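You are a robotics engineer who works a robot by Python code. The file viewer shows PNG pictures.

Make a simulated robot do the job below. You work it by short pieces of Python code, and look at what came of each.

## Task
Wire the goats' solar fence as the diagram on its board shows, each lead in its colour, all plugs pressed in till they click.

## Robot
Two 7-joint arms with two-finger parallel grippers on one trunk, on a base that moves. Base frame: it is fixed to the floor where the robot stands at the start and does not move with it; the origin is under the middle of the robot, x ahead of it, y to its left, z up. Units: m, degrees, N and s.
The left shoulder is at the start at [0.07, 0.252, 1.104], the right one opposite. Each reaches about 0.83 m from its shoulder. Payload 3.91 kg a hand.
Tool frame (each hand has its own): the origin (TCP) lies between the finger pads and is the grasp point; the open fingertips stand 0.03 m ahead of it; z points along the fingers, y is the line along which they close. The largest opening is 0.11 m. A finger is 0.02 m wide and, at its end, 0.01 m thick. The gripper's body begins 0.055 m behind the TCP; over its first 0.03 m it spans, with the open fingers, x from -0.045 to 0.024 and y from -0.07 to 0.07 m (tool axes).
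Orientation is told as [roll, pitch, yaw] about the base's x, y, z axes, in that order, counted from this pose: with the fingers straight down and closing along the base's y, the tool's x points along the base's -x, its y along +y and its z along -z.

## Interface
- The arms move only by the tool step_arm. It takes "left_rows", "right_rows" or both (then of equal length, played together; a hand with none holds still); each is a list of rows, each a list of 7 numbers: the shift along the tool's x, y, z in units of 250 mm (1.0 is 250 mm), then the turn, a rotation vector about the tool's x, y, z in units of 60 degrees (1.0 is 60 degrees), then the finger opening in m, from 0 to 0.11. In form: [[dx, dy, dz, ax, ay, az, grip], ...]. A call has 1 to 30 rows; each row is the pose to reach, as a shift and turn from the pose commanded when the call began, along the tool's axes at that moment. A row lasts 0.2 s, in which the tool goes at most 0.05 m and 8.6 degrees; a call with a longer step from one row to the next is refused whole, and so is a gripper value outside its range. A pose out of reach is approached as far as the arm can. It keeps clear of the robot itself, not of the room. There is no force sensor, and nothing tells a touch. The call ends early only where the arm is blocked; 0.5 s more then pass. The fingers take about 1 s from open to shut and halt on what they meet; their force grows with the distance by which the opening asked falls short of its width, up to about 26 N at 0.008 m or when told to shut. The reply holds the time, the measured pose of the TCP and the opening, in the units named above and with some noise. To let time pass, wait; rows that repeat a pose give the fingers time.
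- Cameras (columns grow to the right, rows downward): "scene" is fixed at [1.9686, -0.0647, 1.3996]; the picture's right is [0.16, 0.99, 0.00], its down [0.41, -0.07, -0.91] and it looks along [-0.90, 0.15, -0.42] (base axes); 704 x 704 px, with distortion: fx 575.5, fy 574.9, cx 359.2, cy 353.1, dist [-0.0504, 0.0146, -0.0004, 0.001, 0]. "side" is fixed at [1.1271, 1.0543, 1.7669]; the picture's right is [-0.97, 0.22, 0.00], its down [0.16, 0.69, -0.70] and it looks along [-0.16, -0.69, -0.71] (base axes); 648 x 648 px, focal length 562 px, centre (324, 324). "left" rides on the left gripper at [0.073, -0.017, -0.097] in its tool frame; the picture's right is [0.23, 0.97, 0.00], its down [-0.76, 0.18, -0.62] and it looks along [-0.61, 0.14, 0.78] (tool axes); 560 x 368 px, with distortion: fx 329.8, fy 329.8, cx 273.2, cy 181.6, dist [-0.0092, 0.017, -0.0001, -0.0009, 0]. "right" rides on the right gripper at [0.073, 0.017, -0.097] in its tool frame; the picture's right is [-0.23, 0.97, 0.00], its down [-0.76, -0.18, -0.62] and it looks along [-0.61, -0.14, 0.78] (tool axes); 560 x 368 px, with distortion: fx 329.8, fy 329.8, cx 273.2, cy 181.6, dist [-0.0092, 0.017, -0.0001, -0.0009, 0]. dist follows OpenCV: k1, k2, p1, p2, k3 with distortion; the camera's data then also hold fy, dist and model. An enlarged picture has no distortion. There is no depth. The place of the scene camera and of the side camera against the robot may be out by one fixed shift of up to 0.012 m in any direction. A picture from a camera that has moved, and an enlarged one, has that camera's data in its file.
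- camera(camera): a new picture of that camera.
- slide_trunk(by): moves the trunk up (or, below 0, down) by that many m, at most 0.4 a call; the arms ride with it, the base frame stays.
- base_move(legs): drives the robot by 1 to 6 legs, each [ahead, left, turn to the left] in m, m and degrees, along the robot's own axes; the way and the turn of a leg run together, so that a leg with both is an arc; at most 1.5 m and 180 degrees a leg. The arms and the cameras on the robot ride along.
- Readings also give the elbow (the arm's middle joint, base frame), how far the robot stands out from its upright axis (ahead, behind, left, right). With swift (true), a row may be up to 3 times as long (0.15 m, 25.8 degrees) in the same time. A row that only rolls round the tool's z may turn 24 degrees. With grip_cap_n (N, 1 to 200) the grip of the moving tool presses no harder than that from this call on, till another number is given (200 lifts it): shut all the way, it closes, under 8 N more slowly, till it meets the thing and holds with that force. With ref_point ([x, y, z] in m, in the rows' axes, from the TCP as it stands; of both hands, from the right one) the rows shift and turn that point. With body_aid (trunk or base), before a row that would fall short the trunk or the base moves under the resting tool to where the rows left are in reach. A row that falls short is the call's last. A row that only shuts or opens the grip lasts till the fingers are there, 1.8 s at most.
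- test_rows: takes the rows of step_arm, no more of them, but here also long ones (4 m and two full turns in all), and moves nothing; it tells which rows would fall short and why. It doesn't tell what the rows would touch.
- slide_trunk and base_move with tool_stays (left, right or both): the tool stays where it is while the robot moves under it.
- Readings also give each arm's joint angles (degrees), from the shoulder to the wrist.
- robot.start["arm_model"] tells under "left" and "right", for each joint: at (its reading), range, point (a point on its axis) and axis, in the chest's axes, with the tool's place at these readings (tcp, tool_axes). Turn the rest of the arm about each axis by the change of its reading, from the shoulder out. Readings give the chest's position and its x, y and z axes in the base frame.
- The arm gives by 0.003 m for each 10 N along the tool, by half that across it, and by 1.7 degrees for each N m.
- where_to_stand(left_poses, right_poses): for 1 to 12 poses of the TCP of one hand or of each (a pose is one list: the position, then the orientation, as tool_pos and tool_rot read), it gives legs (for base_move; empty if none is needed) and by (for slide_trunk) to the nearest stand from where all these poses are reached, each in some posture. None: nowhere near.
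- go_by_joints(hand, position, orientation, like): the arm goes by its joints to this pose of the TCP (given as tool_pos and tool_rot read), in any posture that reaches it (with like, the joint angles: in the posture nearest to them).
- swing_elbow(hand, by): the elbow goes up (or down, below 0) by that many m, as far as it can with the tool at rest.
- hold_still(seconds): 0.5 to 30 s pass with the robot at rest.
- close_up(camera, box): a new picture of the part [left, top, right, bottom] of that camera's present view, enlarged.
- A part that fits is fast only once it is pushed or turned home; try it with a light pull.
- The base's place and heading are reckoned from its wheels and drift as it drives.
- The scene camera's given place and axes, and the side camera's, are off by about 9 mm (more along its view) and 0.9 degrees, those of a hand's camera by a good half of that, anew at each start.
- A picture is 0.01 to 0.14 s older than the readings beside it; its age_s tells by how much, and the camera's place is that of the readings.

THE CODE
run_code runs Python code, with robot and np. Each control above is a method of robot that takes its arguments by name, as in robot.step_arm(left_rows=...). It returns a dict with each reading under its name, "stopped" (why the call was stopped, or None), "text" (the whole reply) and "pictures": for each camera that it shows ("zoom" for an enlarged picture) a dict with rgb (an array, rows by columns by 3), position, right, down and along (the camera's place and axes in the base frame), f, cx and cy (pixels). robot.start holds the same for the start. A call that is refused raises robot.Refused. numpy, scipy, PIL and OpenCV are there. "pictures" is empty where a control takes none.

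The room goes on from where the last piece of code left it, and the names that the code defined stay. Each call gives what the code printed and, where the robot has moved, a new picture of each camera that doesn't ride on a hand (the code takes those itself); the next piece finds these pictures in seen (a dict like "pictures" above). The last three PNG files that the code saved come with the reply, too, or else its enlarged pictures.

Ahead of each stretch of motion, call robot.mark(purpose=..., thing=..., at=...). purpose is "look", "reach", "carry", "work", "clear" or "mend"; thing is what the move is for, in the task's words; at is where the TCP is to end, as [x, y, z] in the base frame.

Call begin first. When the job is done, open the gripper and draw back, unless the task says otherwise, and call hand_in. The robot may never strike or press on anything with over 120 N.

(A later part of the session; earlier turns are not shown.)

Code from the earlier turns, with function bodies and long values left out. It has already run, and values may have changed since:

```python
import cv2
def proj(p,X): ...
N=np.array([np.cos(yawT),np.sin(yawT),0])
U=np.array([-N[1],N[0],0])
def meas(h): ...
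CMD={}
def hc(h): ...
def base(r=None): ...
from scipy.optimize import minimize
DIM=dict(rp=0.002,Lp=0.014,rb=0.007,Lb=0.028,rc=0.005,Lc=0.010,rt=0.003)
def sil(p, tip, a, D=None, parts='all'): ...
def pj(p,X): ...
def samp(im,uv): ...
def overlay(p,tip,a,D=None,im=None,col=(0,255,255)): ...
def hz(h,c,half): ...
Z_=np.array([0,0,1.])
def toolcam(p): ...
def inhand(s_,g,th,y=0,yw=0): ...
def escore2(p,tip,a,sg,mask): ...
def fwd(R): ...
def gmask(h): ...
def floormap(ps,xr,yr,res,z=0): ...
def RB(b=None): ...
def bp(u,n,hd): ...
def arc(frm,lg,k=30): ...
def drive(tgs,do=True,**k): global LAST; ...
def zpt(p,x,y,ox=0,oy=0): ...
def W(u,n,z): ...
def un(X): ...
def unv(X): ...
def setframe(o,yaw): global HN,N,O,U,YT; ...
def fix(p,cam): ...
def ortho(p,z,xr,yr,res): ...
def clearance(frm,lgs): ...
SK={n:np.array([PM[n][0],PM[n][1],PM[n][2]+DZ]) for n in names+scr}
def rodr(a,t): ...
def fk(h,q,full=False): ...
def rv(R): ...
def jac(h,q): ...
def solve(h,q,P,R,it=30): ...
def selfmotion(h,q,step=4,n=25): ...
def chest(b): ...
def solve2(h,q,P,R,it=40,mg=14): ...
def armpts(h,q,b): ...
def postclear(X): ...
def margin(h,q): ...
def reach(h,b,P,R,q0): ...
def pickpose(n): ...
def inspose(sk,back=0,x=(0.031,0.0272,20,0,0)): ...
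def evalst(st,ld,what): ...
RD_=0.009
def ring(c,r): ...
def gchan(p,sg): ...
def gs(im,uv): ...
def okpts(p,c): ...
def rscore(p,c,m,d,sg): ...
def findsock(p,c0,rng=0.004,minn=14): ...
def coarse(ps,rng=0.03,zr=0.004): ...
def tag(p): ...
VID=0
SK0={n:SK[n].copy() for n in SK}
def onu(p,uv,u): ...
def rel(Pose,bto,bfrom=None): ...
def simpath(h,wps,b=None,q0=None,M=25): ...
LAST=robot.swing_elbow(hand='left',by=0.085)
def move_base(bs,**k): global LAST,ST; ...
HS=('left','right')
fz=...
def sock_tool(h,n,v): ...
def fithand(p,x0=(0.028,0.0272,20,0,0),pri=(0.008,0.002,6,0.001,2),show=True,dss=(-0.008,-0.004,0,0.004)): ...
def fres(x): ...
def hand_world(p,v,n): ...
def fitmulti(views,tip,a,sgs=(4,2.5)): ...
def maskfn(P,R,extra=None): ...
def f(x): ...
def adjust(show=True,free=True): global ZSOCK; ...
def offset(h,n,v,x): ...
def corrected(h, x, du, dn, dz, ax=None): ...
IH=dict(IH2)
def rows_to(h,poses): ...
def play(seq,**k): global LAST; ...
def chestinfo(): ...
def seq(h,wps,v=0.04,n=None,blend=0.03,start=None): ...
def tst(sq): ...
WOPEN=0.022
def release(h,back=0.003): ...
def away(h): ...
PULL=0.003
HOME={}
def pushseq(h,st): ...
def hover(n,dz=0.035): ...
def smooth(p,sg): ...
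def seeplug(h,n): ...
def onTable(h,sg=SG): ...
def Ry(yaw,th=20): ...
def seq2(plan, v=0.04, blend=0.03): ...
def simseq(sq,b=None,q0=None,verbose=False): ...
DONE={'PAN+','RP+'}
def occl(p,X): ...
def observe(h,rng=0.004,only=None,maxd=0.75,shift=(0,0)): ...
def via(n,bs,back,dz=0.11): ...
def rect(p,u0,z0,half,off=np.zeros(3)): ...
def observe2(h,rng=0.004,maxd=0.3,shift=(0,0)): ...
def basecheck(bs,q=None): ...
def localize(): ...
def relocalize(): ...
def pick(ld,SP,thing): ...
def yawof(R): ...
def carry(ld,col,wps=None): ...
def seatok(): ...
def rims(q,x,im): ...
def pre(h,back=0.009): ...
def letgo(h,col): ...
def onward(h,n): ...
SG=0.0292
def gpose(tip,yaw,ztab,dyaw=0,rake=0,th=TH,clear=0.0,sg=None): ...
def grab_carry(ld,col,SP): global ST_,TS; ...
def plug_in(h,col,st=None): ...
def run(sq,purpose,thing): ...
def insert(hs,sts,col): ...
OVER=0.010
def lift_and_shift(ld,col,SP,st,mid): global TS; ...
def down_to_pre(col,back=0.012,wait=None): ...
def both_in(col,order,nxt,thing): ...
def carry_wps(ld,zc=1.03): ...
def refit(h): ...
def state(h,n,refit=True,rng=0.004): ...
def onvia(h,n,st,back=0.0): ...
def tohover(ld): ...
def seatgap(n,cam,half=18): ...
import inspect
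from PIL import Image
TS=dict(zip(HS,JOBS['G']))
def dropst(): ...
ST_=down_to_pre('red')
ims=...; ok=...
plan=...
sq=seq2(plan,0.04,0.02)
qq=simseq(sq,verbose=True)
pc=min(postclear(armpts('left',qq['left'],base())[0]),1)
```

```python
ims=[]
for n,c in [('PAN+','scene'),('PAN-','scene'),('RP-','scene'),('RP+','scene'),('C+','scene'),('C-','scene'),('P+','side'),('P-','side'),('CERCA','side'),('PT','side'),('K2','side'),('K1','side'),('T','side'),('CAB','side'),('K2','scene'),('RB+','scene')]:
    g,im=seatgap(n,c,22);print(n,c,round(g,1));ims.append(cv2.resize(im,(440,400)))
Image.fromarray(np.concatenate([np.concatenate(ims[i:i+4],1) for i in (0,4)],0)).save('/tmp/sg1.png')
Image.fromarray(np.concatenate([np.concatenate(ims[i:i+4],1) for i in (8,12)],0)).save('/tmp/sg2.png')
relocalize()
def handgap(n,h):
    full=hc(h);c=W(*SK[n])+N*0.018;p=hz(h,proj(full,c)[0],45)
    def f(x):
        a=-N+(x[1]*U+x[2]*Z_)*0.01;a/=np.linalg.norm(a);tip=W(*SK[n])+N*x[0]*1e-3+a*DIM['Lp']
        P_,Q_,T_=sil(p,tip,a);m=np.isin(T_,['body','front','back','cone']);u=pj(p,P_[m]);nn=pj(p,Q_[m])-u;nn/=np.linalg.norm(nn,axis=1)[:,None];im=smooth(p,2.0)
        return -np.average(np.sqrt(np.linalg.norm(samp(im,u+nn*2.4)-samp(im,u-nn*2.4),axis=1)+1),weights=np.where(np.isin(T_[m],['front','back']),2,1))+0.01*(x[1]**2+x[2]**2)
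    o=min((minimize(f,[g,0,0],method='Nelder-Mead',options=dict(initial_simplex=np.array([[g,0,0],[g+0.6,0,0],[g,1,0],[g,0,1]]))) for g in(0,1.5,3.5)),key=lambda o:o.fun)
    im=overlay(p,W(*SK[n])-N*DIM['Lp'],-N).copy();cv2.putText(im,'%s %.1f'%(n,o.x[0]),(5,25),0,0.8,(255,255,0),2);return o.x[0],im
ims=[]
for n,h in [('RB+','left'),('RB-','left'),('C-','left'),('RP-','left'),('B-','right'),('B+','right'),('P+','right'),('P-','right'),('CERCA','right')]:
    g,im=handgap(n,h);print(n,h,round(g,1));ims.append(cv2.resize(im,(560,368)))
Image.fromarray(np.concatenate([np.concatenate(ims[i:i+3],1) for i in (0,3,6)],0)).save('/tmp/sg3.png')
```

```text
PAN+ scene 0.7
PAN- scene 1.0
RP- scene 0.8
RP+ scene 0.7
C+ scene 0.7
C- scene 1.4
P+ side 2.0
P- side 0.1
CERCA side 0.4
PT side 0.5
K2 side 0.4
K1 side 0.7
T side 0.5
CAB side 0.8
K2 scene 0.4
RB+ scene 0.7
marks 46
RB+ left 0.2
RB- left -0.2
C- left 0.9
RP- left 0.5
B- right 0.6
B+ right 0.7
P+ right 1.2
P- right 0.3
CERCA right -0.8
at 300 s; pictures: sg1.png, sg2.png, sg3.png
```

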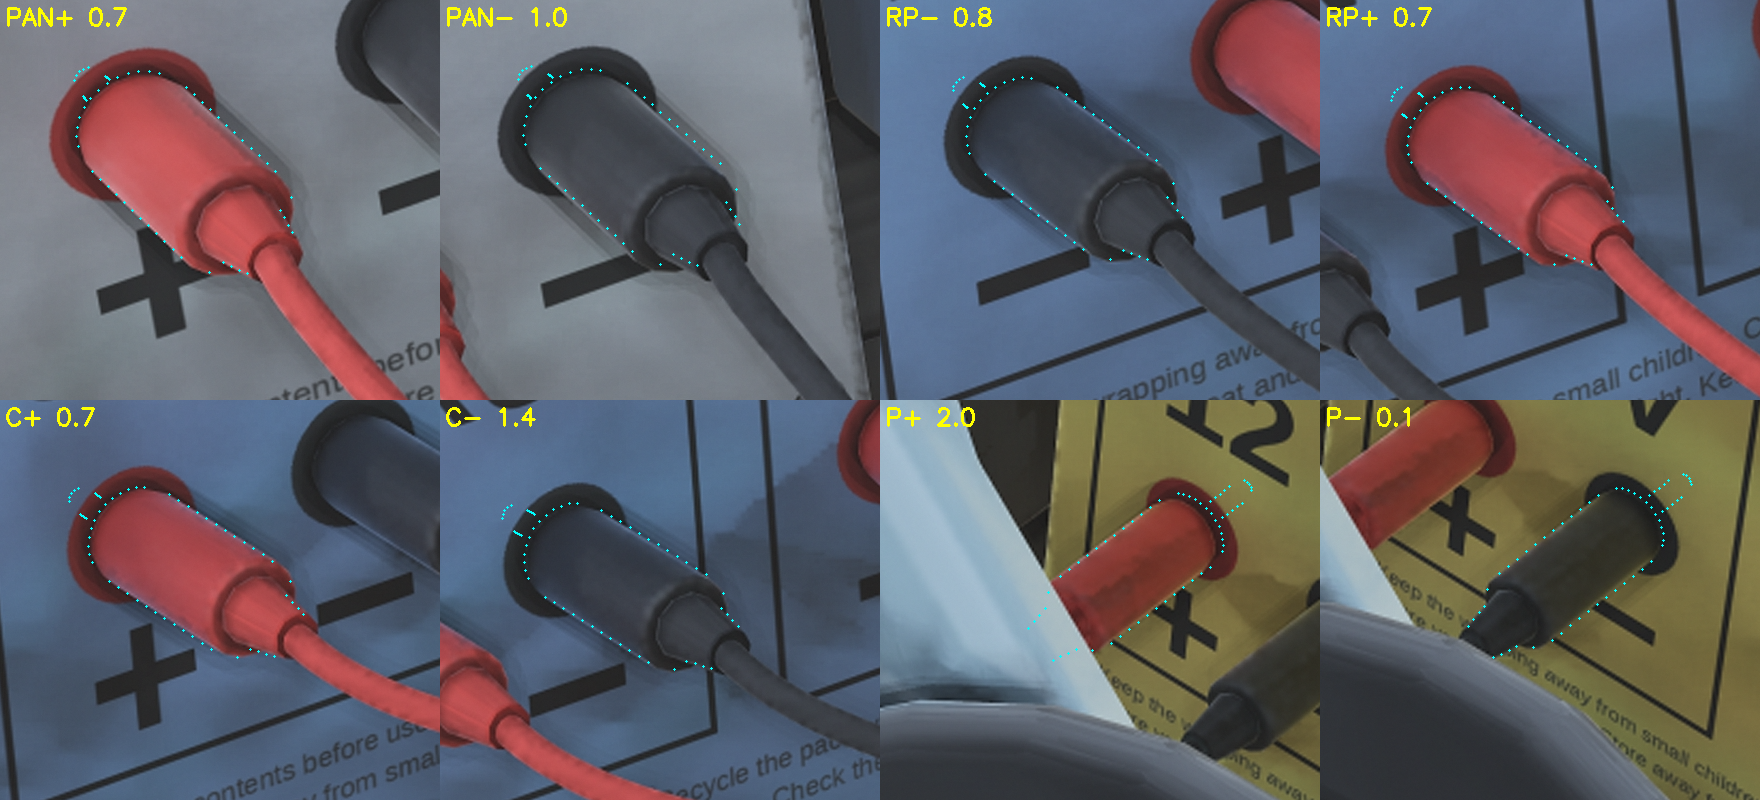

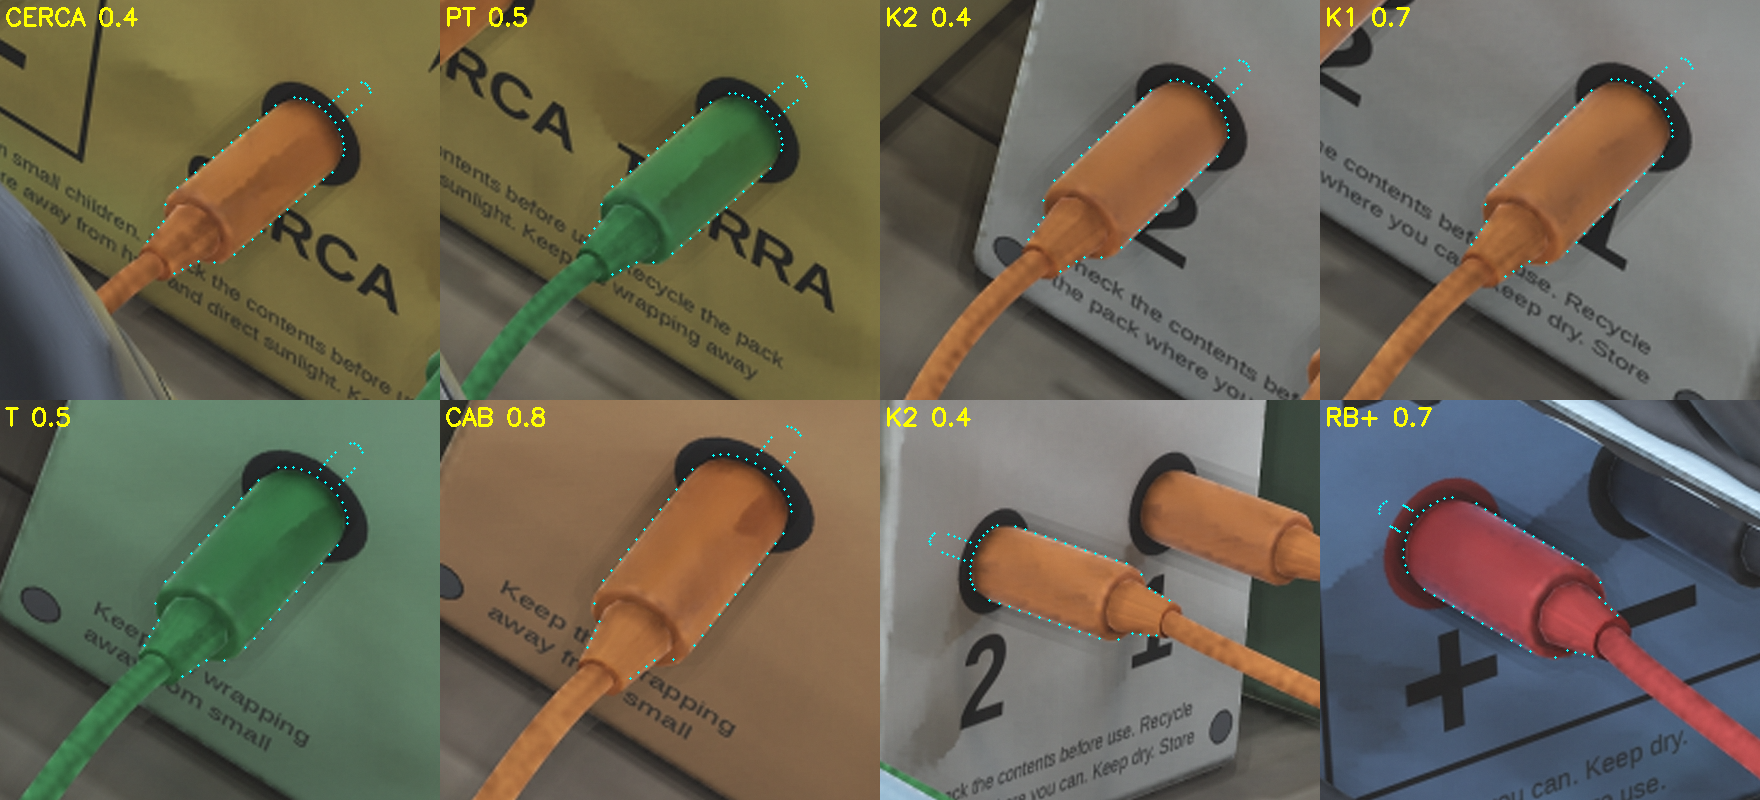

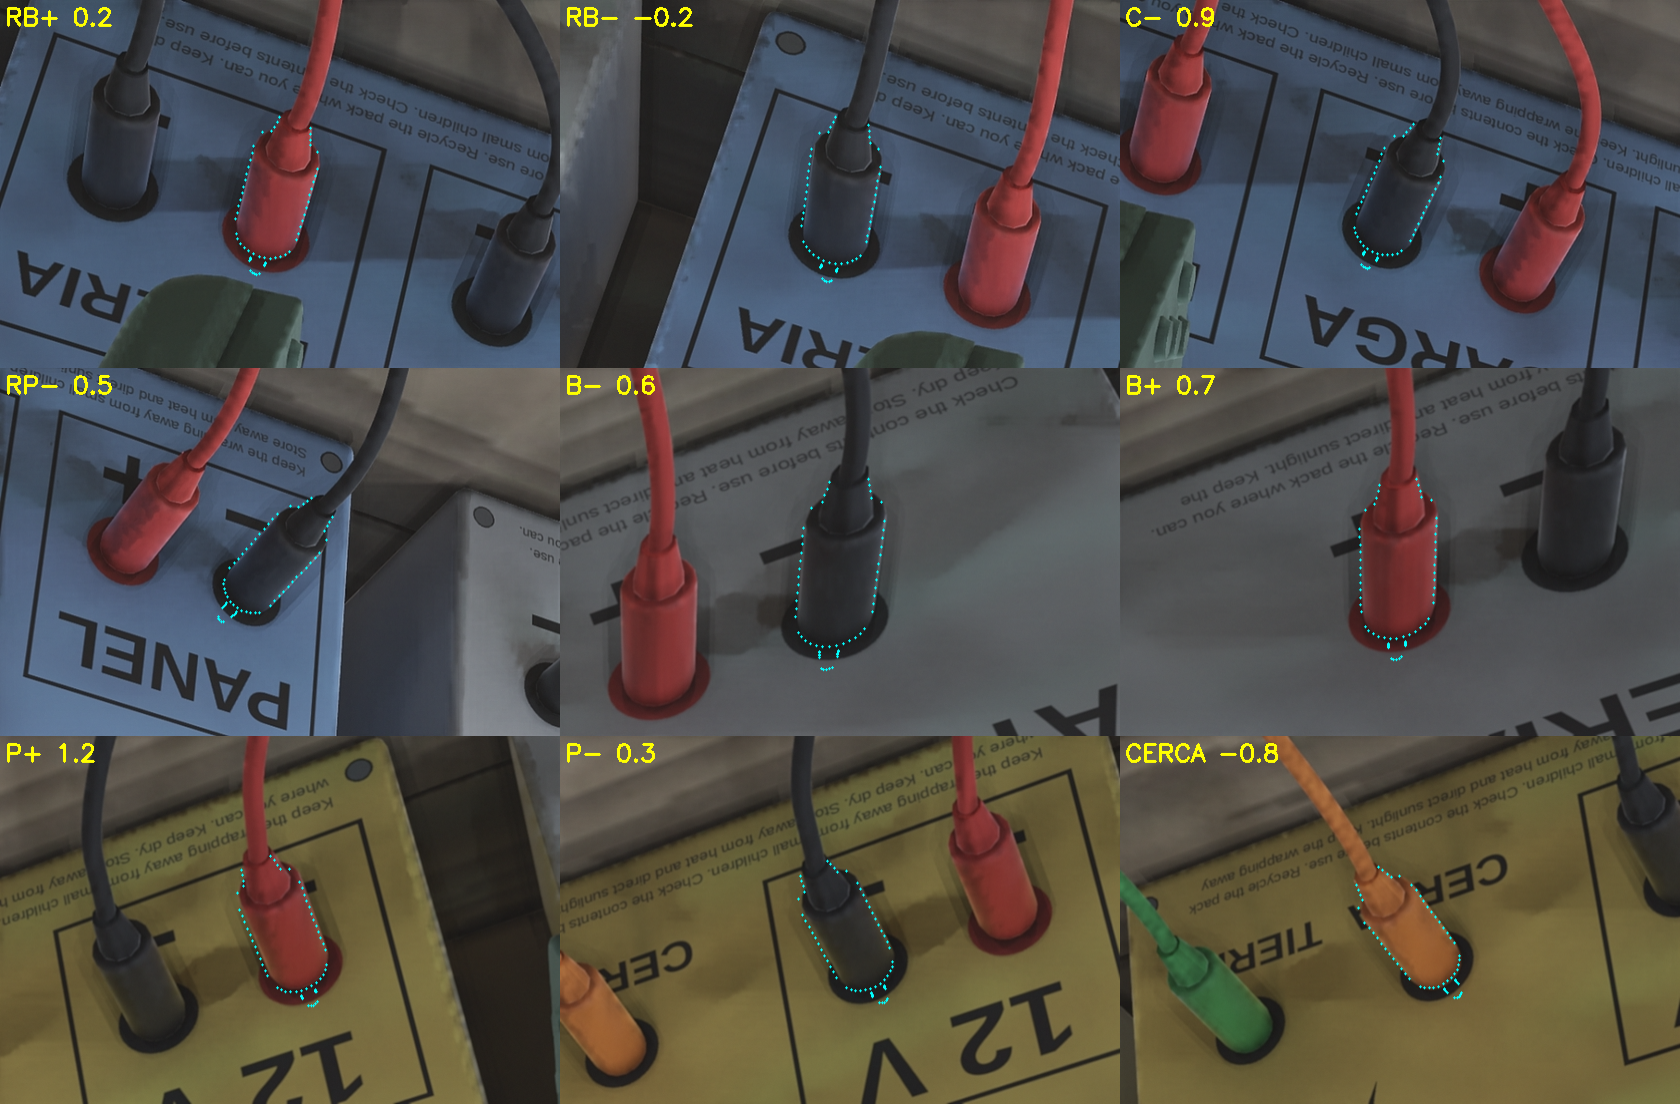

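```python
print(DIM,RD_)
def ringfit(p,n,S):
    c=W(*S[n]);im=smooth(p,1.5);a=np.linspace(0,2*np.pi,90,endpoint=False);D=np.cos(a)[:,None]*U+np.sin(a)[:,None]*Z_
    hull=cv2.convexHull(pj(p,np.r_[c+D*(DIM['rb']+0.0009),c+N*0.03+D*(DIM['rb']+0.0009)]).astype(np.float32))
    m=np.array([cv2.pointPolygonTest(hull,(float(q[0]),float(q[1])),False)<0 for q in pj(p,c+D*RD_)])
    def f(x):
        cc=c+(x[0]*U+x[1]*Z_)*1e-3;u=pj(p,cc+D[m]*RD_);nn=pj(p,cc+D[m]*(RD_+0.001))-u;nn/=np.linalg.norm(nn,axis=1)[:,None]
        return -np.mean(np.linalg.norm(samp(im,u+nn*1.8)-samp(im,u-nn*1.8),axis=1))
    g=min(([i,j] for i in np.arange(-1.5,1.6,0.25) for j in np.arange(-1.5,1.6,0.25)),key=f)
    o=minimize(f,g,method='Nelder-Mead',options=dict(initial_simplex=np.array([g,[g[0]+.2,g[1]],[g[0],g[1]+.2]])));return c+(o.x[0]*U+o.x[1]*Z_)*1e-3,o.x,D[m]
def gap2(n,cam,parts=('body','front','back','cone')):
    if cam in HS: S=SK;full=hc(cam);p=hz(cam,proj(full,W(*SK[n])+N*0.016)[0],36)
    else: S=SK0;p=fz(cam,W(*SK0[n])+N*0.018,20)
    c,sh_,D=ringfit(p,n,S);im=smooth(p,1.5)
    def pose(x):
        a=-N+(x[1]*U+x[2]*Z_)*0.01;a/=np.linalg.norm(a);return c+N*x[0]*1e-3+a*DIM['Lp'],a
    def f(x):
        P_,Q_,T_=sil(p,*pose(x));m=np.isin(T_,parts);u=pj(p,P_[m]);nn=pj(p,Q_[m])-u;nn/=np.linalg.norm(nn,axis=1)[:,None]
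        return -np.average(np.sqrt(np.linalg.norm(samp(im,u+nn*1.8)-samp(im,u-nn*1.8),axis=1)+1),weights=np.where(np.isin(T_[m],['front','back']),2,1))+0.01*(x[1]**2+x[2]**2)
    o=min((minimize(f,[g,0,0],method='Nelder-Mead',options=dict(initial_simplex=np.array([[g,0,0],[g+0.6,0,0],[g,1,0],[g,0,1]]))) for g in(0,0.8,1.6,2.5,3.7)),key=lambda o:o.fun)
    out=overlay(p,*pose(o.x)).copy()
    for q in pj(p,c+D*RD_): cv2.circle(out,(int(round(q[0])),int(round(q[1]))),1,(255,255,0),-1)
    print(n,cam,'ring shift',sh_.round(2),'gap,tilt',o.x.round(2));hh,ww=out.shape[:2];out=out[hh//2-184:hh//2+184,ww//2-220:ww//2+220].copy();cv2.putText(out,'%s %s %.1f'%(n,cam,o.x[0]),(5,25),0,0.8,(255,255,0),2);return out
ims=[gap2('P+','right'),gap2('P-','right'),gap2('B+','right'),gap2('B-','right'),gap2('P+','side',('body','front')),gap2('P-','side',('body','front')),gap2('CERCA','side',('body','front')),gap2('CAB','side'),gap2('C-','scene'),gap2('C+','scene'),gap2('C-','left'),gap2('C+','left')]
Image.fromarray(np.concatenate([np.concatenate(ims[i:i+4],1) for i in (0,4,8)],0)).save('/tmp/sg3.png')
```

```text
{'rp': 0.0016, 'Lp': 0.0135, 'rb': 0.0065, 'Lb': 0.028, 'rc': 0.0046, 'Lc': 0.0097, 'rt': 0.0029} 0.009
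P+ right ring shift [-0.38  0.39] gap,tilt [1.49 1.21 0.39]
P- right ring shift [-0.4   0.28] gap,tilt [0.11 0.35 0.29]
B+ right ring shift [-0.3   0.26] gap,tilt [ 0.59 -0.58 -0.1 ]
B- right ring shift [-0.27  0.11] gap,tilt [ 0.08 -0.47 -0.05]
P+ side ring shift [-0.2  -0.46] gap,tilt [ 1.6   1.35 -1.22]
P- side ring shift [-0.2  -0.52] gap,tilt [1.7  0.59 0.14]
CERCA side ring shift [-0.17 -0.53] gap,tilt [-0.09  0.24 -0.28]
CAB side ring shift [ 0.01 -0.56] gap,tilt [ 0.31 -0.36  0.37]
C- scene ring shift [ 0.09 -0.36] gap,tilt [ 0.07 -0.13 -0.06]
C+ scene ring shift [ 0.05 -0.28] gap,tilt [ 0.37 -0.89 -1.39]
C- left ring shift [-0.27  0.23] gap,tilt [ 0.18  0.38 -0.51]
C+ left ring shift [-0.14  0.44] gap,tilt [ 0.43 -0.14 -0.65]
at 300 s; pictures: sg3.png
```

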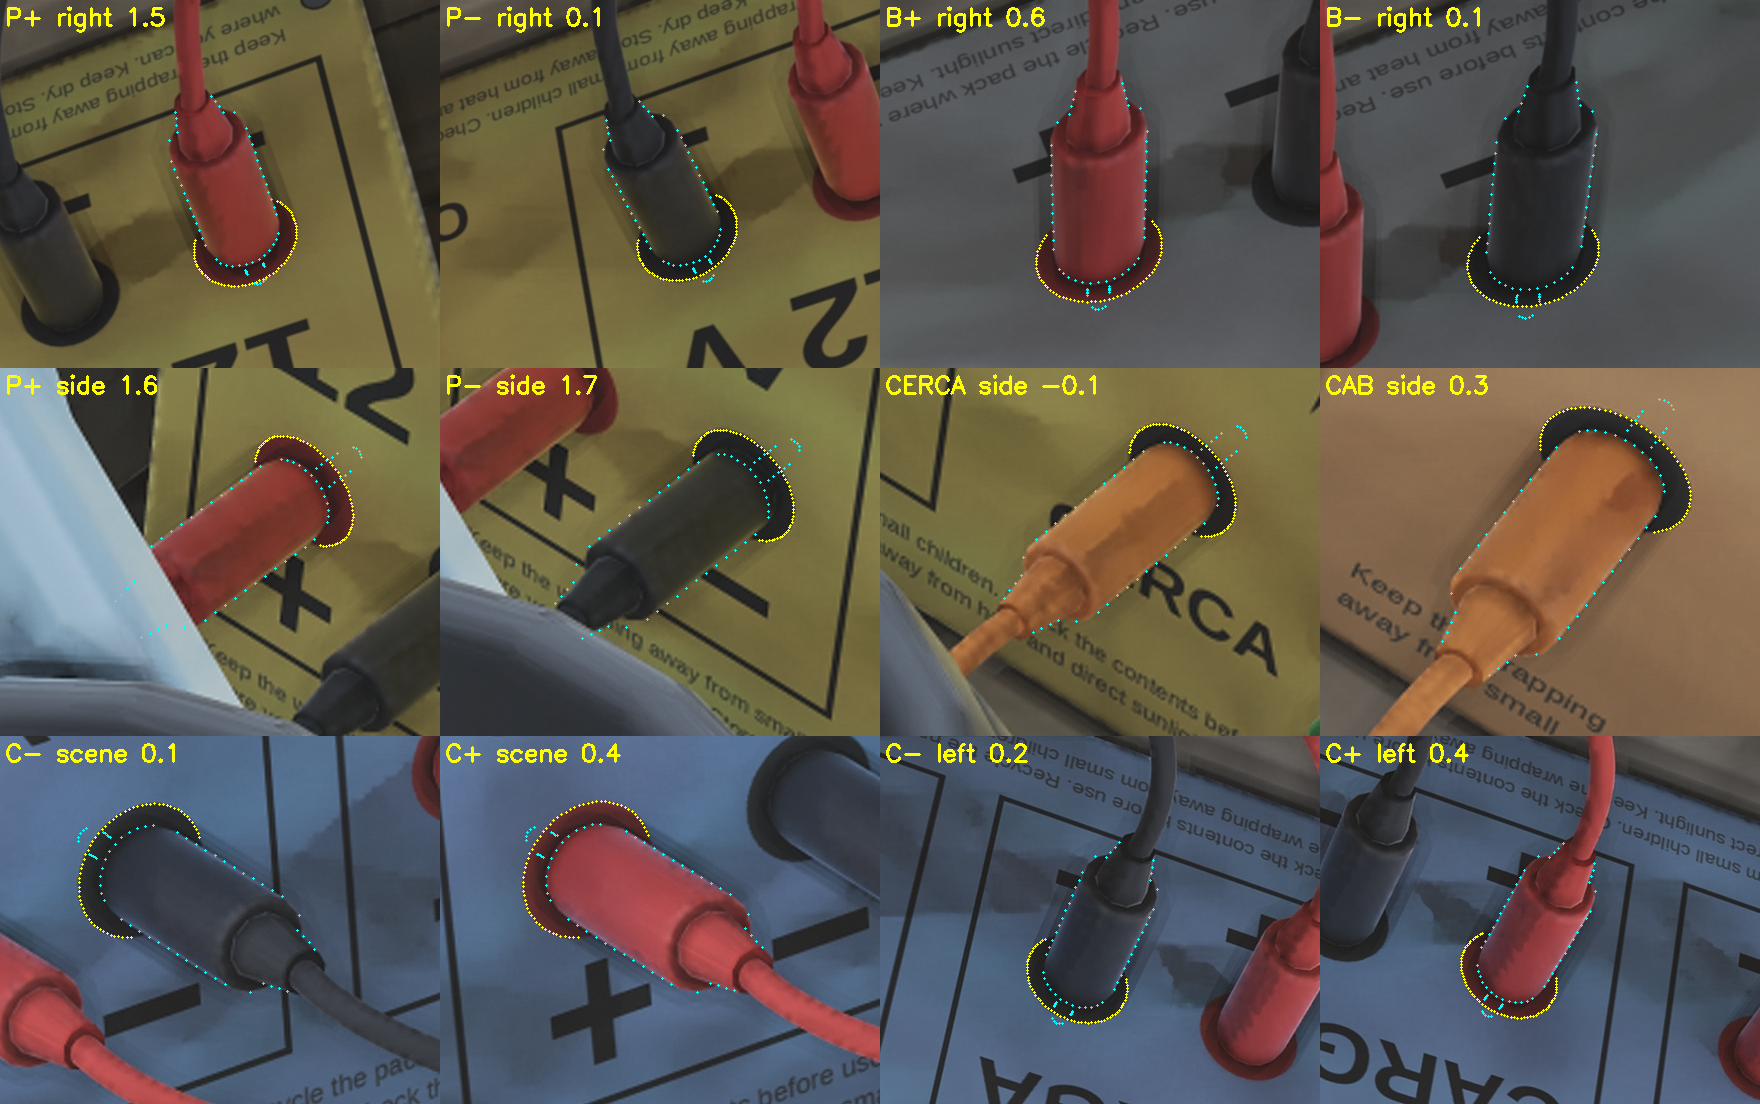

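```python
ims=[]
for n,c in [('PAN+','scene'),('PAN-','scene'),('RP-','scene'),('RP+','scene'),('PAN-','left'),('RP-','left'),('RP+','left'),('RB+','left'),('RB-','left'),('P-','side'),('CERCA','side'),('PT','side'),('K2','side'),('K1','side'),('T','side'),('P+','right')]:
    ims.append(gap2(n,c))
Image.fromarray(np.concatenate([np.concatenate(ims[i:i+4],1) for i in (0,4,8,12)],0)).save('/tmp/sg3.png')
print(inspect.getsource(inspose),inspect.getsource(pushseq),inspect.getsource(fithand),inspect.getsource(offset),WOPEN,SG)
```

```text
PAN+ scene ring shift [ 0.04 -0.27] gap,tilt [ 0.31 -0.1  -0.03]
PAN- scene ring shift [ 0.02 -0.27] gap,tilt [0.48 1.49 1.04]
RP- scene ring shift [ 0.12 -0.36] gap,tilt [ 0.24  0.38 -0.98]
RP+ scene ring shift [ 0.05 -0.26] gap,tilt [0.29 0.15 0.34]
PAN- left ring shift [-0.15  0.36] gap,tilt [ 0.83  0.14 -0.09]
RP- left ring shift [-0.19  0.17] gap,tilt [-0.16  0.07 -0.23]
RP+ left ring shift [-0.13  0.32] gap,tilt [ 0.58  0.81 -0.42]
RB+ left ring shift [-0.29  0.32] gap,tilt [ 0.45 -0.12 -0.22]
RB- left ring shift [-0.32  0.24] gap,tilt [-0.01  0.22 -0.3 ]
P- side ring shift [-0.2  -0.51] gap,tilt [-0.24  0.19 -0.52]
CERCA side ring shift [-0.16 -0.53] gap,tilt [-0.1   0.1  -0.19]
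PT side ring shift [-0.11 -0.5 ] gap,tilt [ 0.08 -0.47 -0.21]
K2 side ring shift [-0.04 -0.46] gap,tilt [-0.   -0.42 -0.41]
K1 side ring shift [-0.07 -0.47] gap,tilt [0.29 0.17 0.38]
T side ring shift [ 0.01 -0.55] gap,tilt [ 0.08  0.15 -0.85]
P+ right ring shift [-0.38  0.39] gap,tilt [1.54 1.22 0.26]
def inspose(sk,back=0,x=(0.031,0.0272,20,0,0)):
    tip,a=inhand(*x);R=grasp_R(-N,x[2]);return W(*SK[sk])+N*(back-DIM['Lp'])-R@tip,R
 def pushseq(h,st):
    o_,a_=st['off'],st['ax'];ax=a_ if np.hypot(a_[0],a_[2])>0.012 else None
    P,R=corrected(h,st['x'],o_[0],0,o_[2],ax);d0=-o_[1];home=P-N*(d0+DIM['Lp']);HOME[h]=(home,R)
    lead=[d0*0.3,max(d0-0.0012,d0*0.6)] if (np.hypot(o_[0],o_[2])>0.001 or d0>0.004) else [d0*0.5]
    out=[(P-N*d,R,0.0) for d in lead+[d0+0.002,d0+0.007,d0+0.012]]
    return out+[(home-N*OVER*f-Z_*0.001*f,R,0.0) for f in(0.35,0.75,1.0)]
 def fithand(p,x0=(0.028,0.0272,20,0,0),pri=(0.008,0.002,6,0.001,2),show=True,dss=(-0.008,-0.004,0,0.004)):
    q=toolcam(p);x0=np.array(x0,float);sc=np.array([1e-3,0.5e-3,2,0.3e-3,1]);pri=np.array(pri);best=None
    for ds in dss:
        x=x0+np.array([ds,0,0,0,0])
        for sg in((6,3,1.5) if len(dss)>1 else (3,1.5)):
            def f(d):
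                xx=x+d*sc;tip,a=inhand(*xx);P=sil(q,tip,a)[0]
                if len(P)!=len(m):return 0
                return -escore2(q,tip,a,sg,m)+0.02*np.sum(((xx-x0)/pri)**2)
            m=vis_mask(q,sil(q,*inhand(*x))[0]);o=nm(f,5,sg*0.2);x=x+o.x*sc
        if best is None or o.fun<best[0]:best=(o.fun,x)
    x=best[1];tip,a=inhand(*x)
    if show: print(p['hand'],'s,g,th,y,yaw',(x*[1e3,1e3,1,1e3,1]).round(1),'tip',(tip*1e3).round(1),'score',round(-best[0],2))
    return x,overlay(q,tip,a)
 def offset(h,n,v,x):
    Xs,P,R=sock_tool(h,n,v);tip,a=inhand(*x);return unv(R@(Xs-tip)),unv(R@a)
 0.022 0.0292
at 300 s; pictures: sg3.png
```

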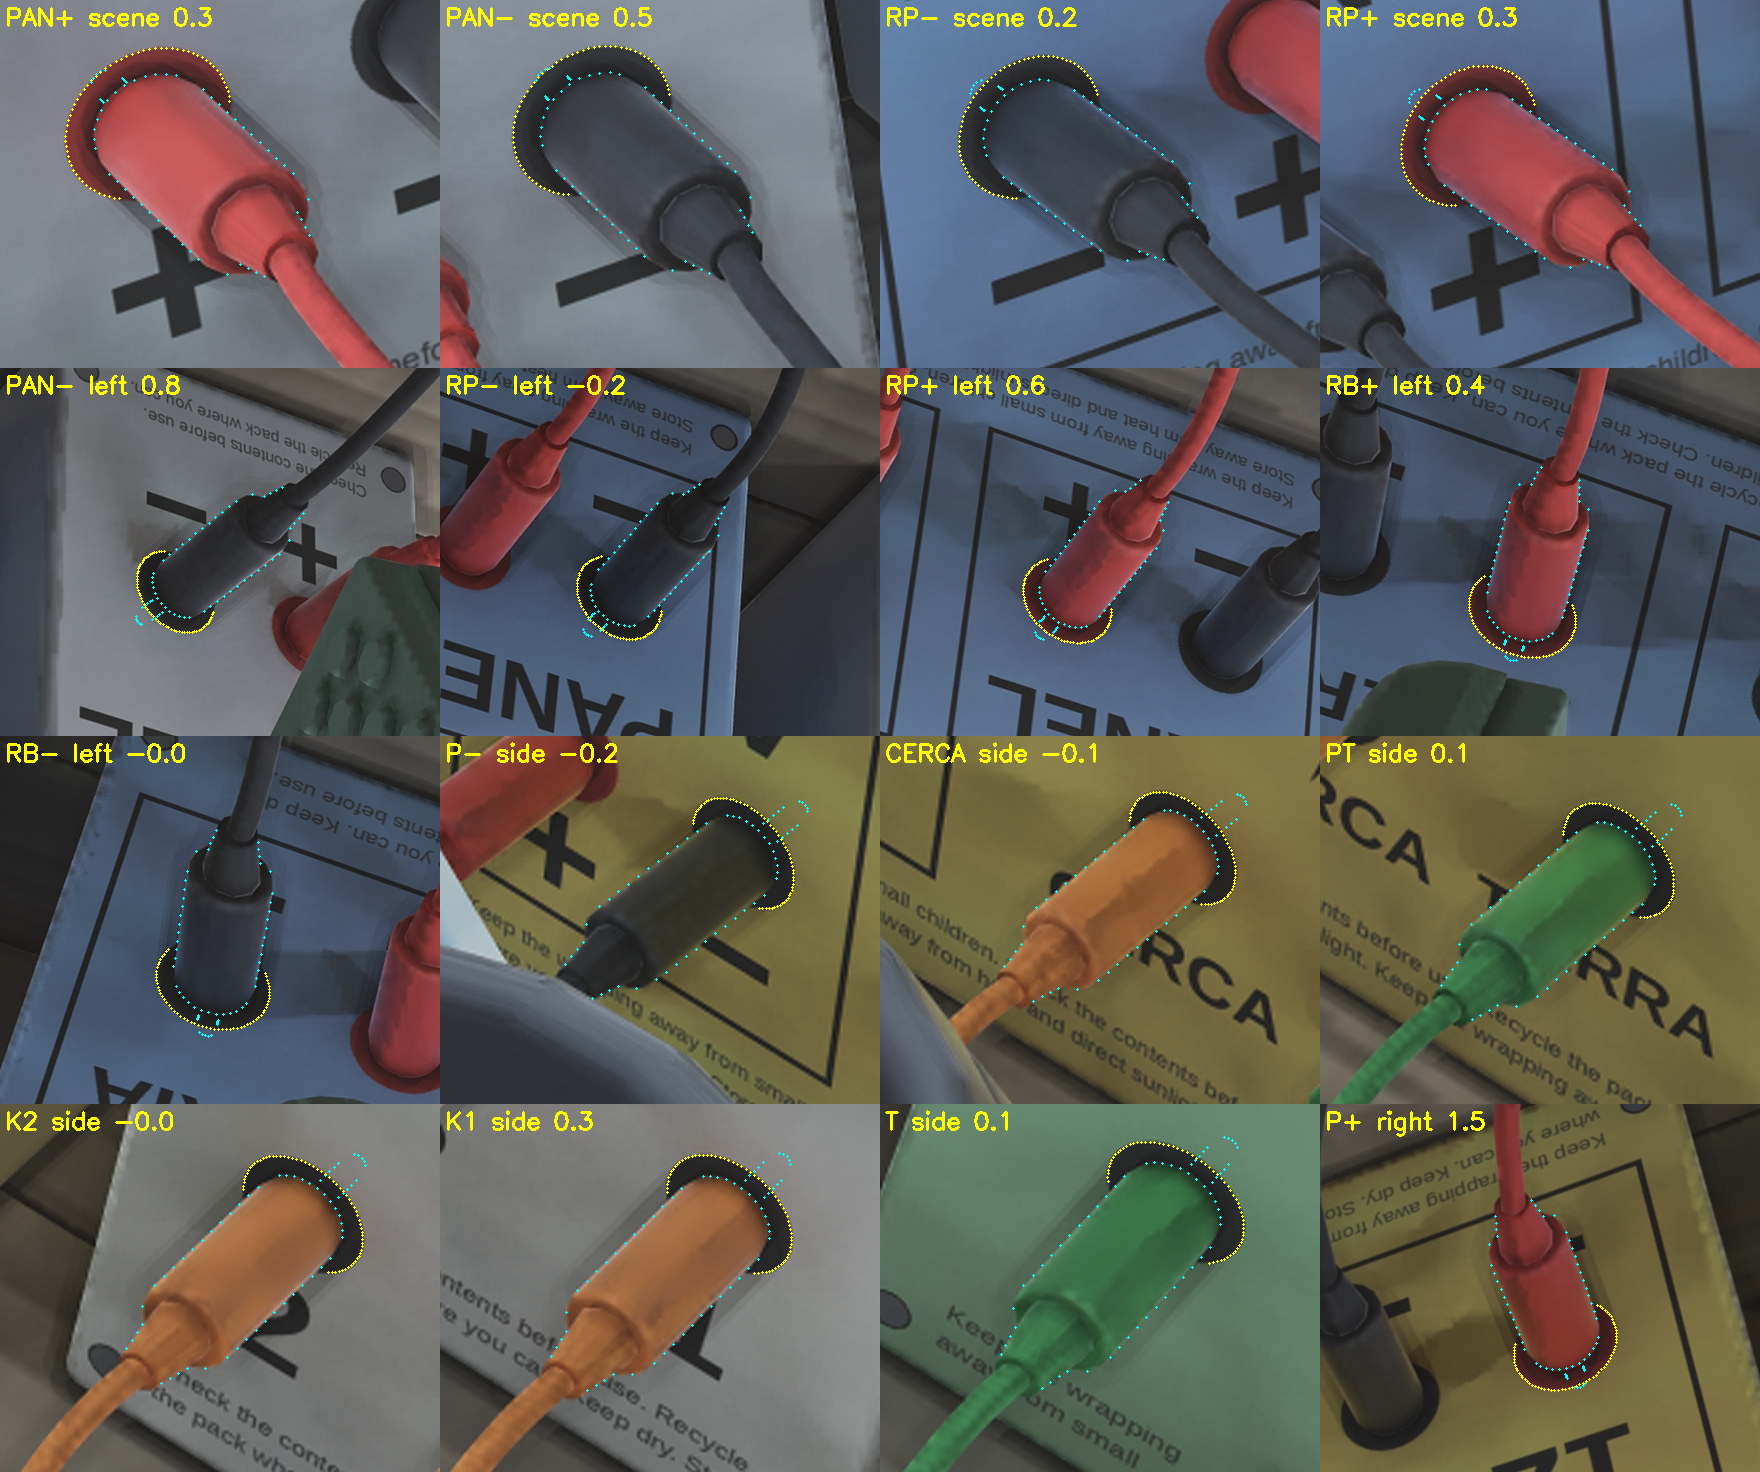

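```python
TS['right']='P+';x0=np.array([0.0292,0.0262,20,0,0]);Pg,Rg=inspose('P+',0.001,x0)
sq={'right':seq('right',[(Pg-Rg[:,2]*0.07+N*0.035,Rg,WOPEN),(Pg-Rg[:,2]*0.022,Rg,WOPEN)],0.04,blend=0.02)}
if run(sq,'mend','red plug in PASTOR 12 V +'):
    relocalize();f_,full=observe2('right',0.004);v=VID;adjust(False,False);print(len(f_),f_)
    Xs,P,R=sock_tool('right','P+',v);tip,a=inhand(*x0);o_=unv(R@(Xs-tip));print('socket from nominal tip',(o_*1e3).round(1),'expected',(unv(Rg[:,2]*0.022+N*(DIM['Lp']-0.001))*1e3).round(1))
    im=gap2('P+','right');Image.fromarray(np.concatenate([hc('right')['rgb'],im],1)).save('/tmp/hands.png')
```

```text
right post 0.705 margin 20 1 q [ 126.   24.  -99.   72.  -97.   73. -130.]
marks 30
15 {'CERCA': [-0.2, -1.1, 18], 'PT': [-0.2, -1.1, 19], 'f113': [-0.8, -1.3], 'f116': [-0.8, -1.3], 'f125': [-0.6, -1.3], 'f126': [-0.6, -1.3], 'f129': [-0.6, -1.3], 'f130': [-0.5, -1.3], 'f132': [-0.6, -1.3], 'f139': [-0.2, -1.0], 'f150': [-0.4, -1.2], 'f152': [-0.4, -1.2], 'f162': [-0.4, -0.8], 'f163': [-0.3, -1.1], 'f174': [-0.2, -1.0]}
socket from nominal tip [ -0.8   4.7 -23.1] expected [ -0.    5.  -20.7]
P+ right ring shift [-0.35 -1.05] gap,tilt [1.15 1.22 0.2 ]
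at 302 s; pictures: scene, side, hands.png
```

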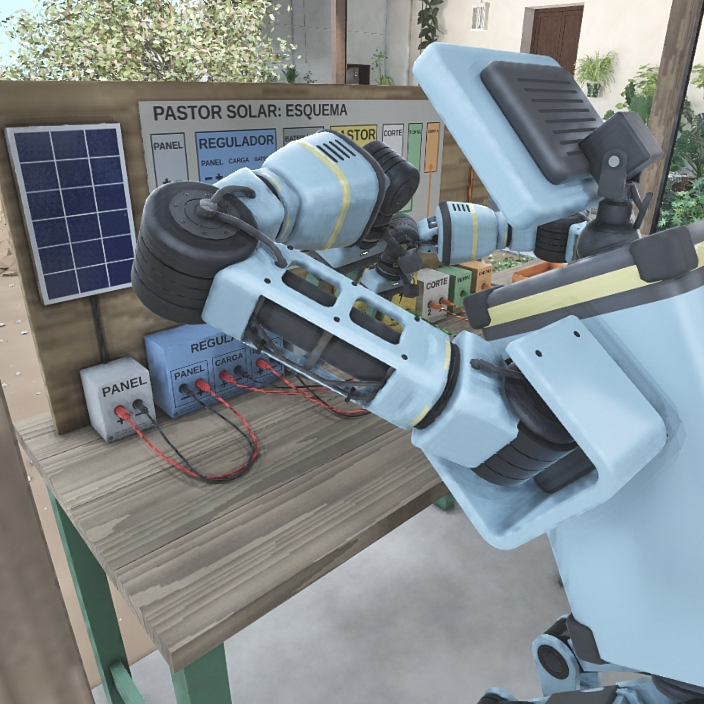

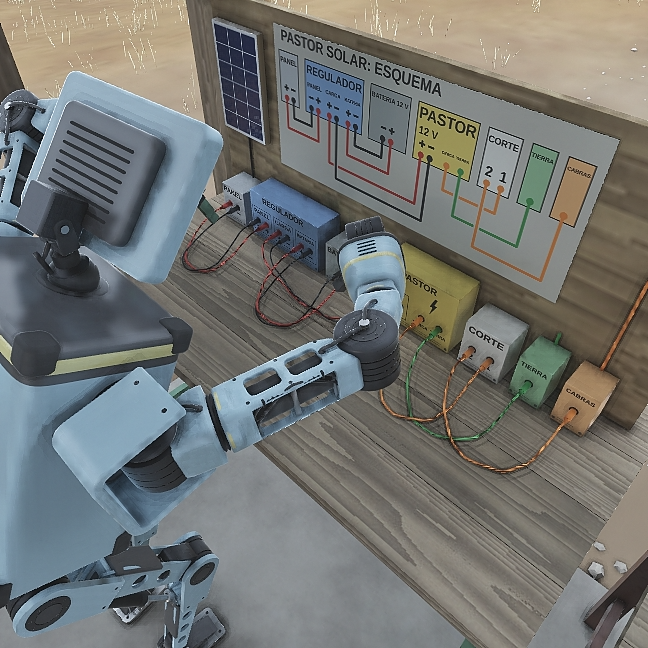

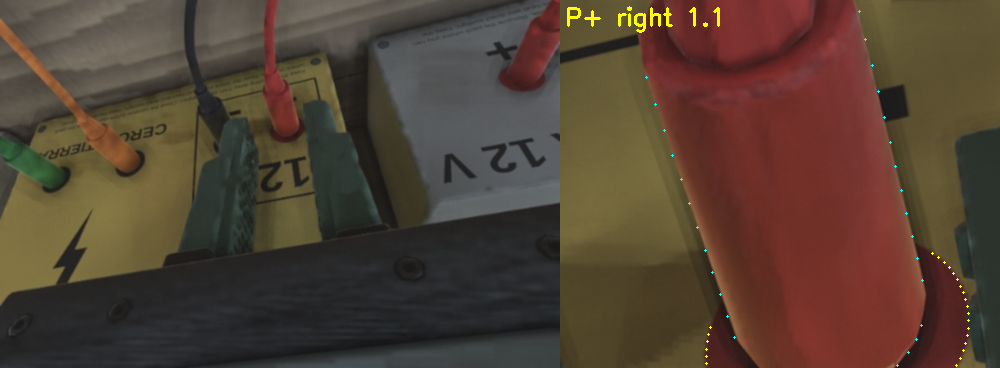

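```python
h='right';P,R=CMD[h];d=o_-np.array([0,DIM['Lp']-0.0011,0]);Pg=P+U*d[0]+N*d[1]+Z_*d[2]
robot.mark(purpose='mend',thing='red plug in PASTOR 12 V +',at=[float(c) for c in Pg])
play({h:seq(h,[(Pg,R,WOPEN)],n=3)+[(Pg,R,w) for w in (0.017,0.0,0.0)]})
IH[h]=x0.copy();refit(h);s0=state(h,'P+');chestinfo()
if s0 and abs(s0['off'][0])<0.0015 and 0.0105<LAST[h+'_grip_width']<0.0135:
    home=CMD[h][0]-N*max(s0['gap'],0);HOME[h]=(home,R)
    robot.mark(purpose='work',thing='red plug into PASTOR 12 V +',at=[float(c) for c in home])
    play({h:[(home-N*OVER*f-Z_*0.001*f,R,0.0) for f in(0.35,0.75,1.0)]})
    s1=state(h,'P+');chestinfo()
    play({h:[(home-N*OVER*0.4-Z_*0.0004,R,0.0),(home+N*0.0005,R,0.0),(home+N*PULL,R,0.0)]})
    s2=state(h,'P+');chestinfo()
    Image.fromarray(np.concatenate([s['im'] for s in (s0,s1,s2) if s],1)).save('/tmp/ins.png')
```

```text
right s,g,th,y,yaw [31.1 25.4 18.6 -0.3  0.2] tip [-29.5  -0.2  35.3] score 4.19
right P+ off [-0.4 13.   0.1] gap 0.5 axis [0.001 0.03 ] inhand [30.9 25.4 18.3 -0.4 -0.1] marks 10 w 0.0118
chest [-0.9 -1.6  0.6] base [-0.4509  1.4425  0.    ] give {'left': [1.3, -2.4, 0.9], 'right': [0.1, 1.1, 0.9]}
right P+ off [-0.4 14.   0.9] gap -0.5 axis [ 0.007 -0.005] inhand [30.5 25.5 19.4 -0.4 -0.5] marks 9 w 0.0118
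chest [-1.9  2.8  0.8] base [-0.4509  1.4428  0.    ] give {'left': [0.6, 0.9, 2.3], 'right': [-0.5, 10.0, 0.1]}
right P+ off [-0.4 14.1  0.5] gap -0.6 axis [0.007 0.022] inhand [30.6 25.5 19.  -0.4 -0.4] marks 10 w 0.0118
chest [-0.5 -1.2  2. ] base [-0.4511  1.442   0.    ] give {'left': [0.2, -2.4, -0.1], 'right': [0.2, -1.6, 0.4]}
at 306 s; pictures: scene, side, ins.png
```

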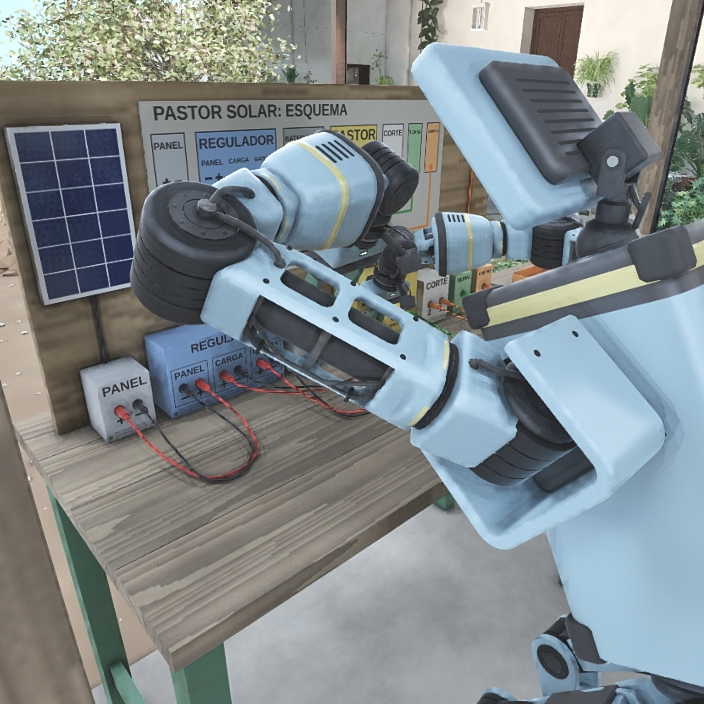

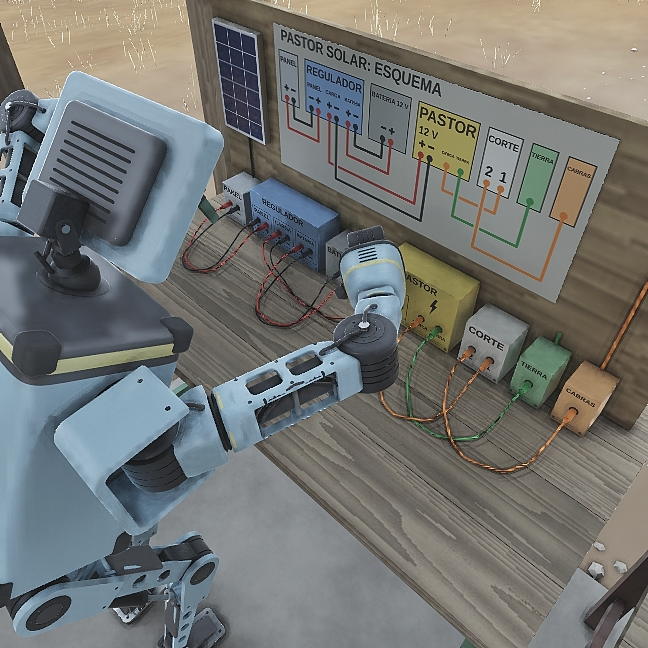

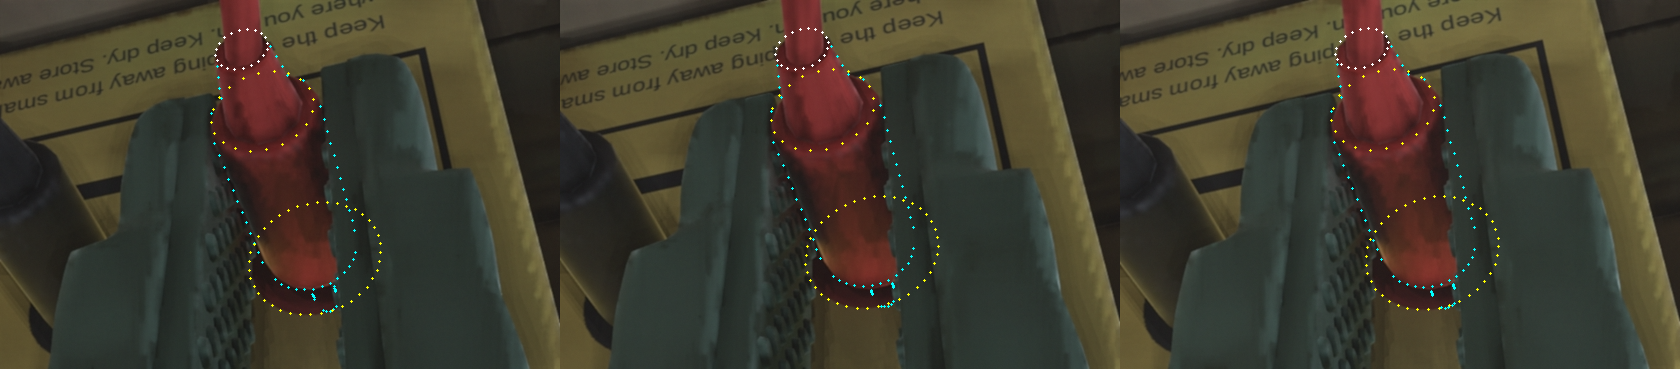

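```python
letgo('right','red')
sq={'right':seq('right',away('right')+[(W(-0.285,0.88,1.05),Ry(-5,24),0.05),(W(-0.29,1.00,1.12),Ry(-10,28),0.08)],0.04,blend=0.02)}
print(run(sq,'clear','the wired fence'));relocalize()
ims=[gap2(*a) for a in [('P+','right'),('P-','right'),('B+','right'),('B-','right'),('P+','side',('body','front')),('P-','side'),('CERCA','side'),('C+','scene'),('PAN-','scene'),('PAN-','left'),('C-','left'),('RB+','left')]]
Image.fromarray(np.concatenate([np.concatenate(ims[i:i+4],1) for i in (0,4,8)],0)).save('/tmp/sg3.png')
print([LAST[h+'_grip_width'] for h in HS],[un(meas(h)[0]).round(3) for h in HS])
```

```text
right post 0.705 margin 18 1 q [152.  40. -90. 123. -86.  95. -89.]
True
marks 46
P+ right ring shift [-0.62 -0.46] gap,tilt [0.35 0.07 0.01]
P- right ring shift [-0.61 -0.5 ] gap,tilt [0.07 0.4  0.25]
B+ right ring shift [-0.59 -0.39] gap,tilt [ 0.55 -0.56  0.38]
B- right ring shift [-0.61 -0.47] gap,tilt [ 0.2  -0.54 -0.18]
P+ side ring shift [-0.2  -0.46] gap,tilt [ 0.35  0.17 -0.21]
P- side ring shift [-0.19 -0.51] gap,tilt [-0.22  0.35 -0.38]
CERCA side ring shift [-0.16 -0.53] gap,tilt [-0.09  0.09 -0.19]
C+ scene ring shift [ 0.05 -0.28] gap,tilt [ 0.41 -0.83 -1.37]
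PAN- scene ring shift [ 0.02 -0.27] gap,tilt [0.39 1.36 1.25]
PAN- left ring shift [0.08 0.65] gap,tilt [0.64 0.04 0.05]
C- left ring shift [-0.08  0.76] gap,tilt [ 0.23  0.43 -0.57]
RB+ left ring shift [-0.12  0.94] gap,tilt [ 0.46 -0.15  0.  ]
[0.0805, 0.0798] [array([-0.619,  0.998,  1.121]), array([-0.288,  1.003,  1.118])]
at 310 s; pictures: scene, side, sg3.png
```

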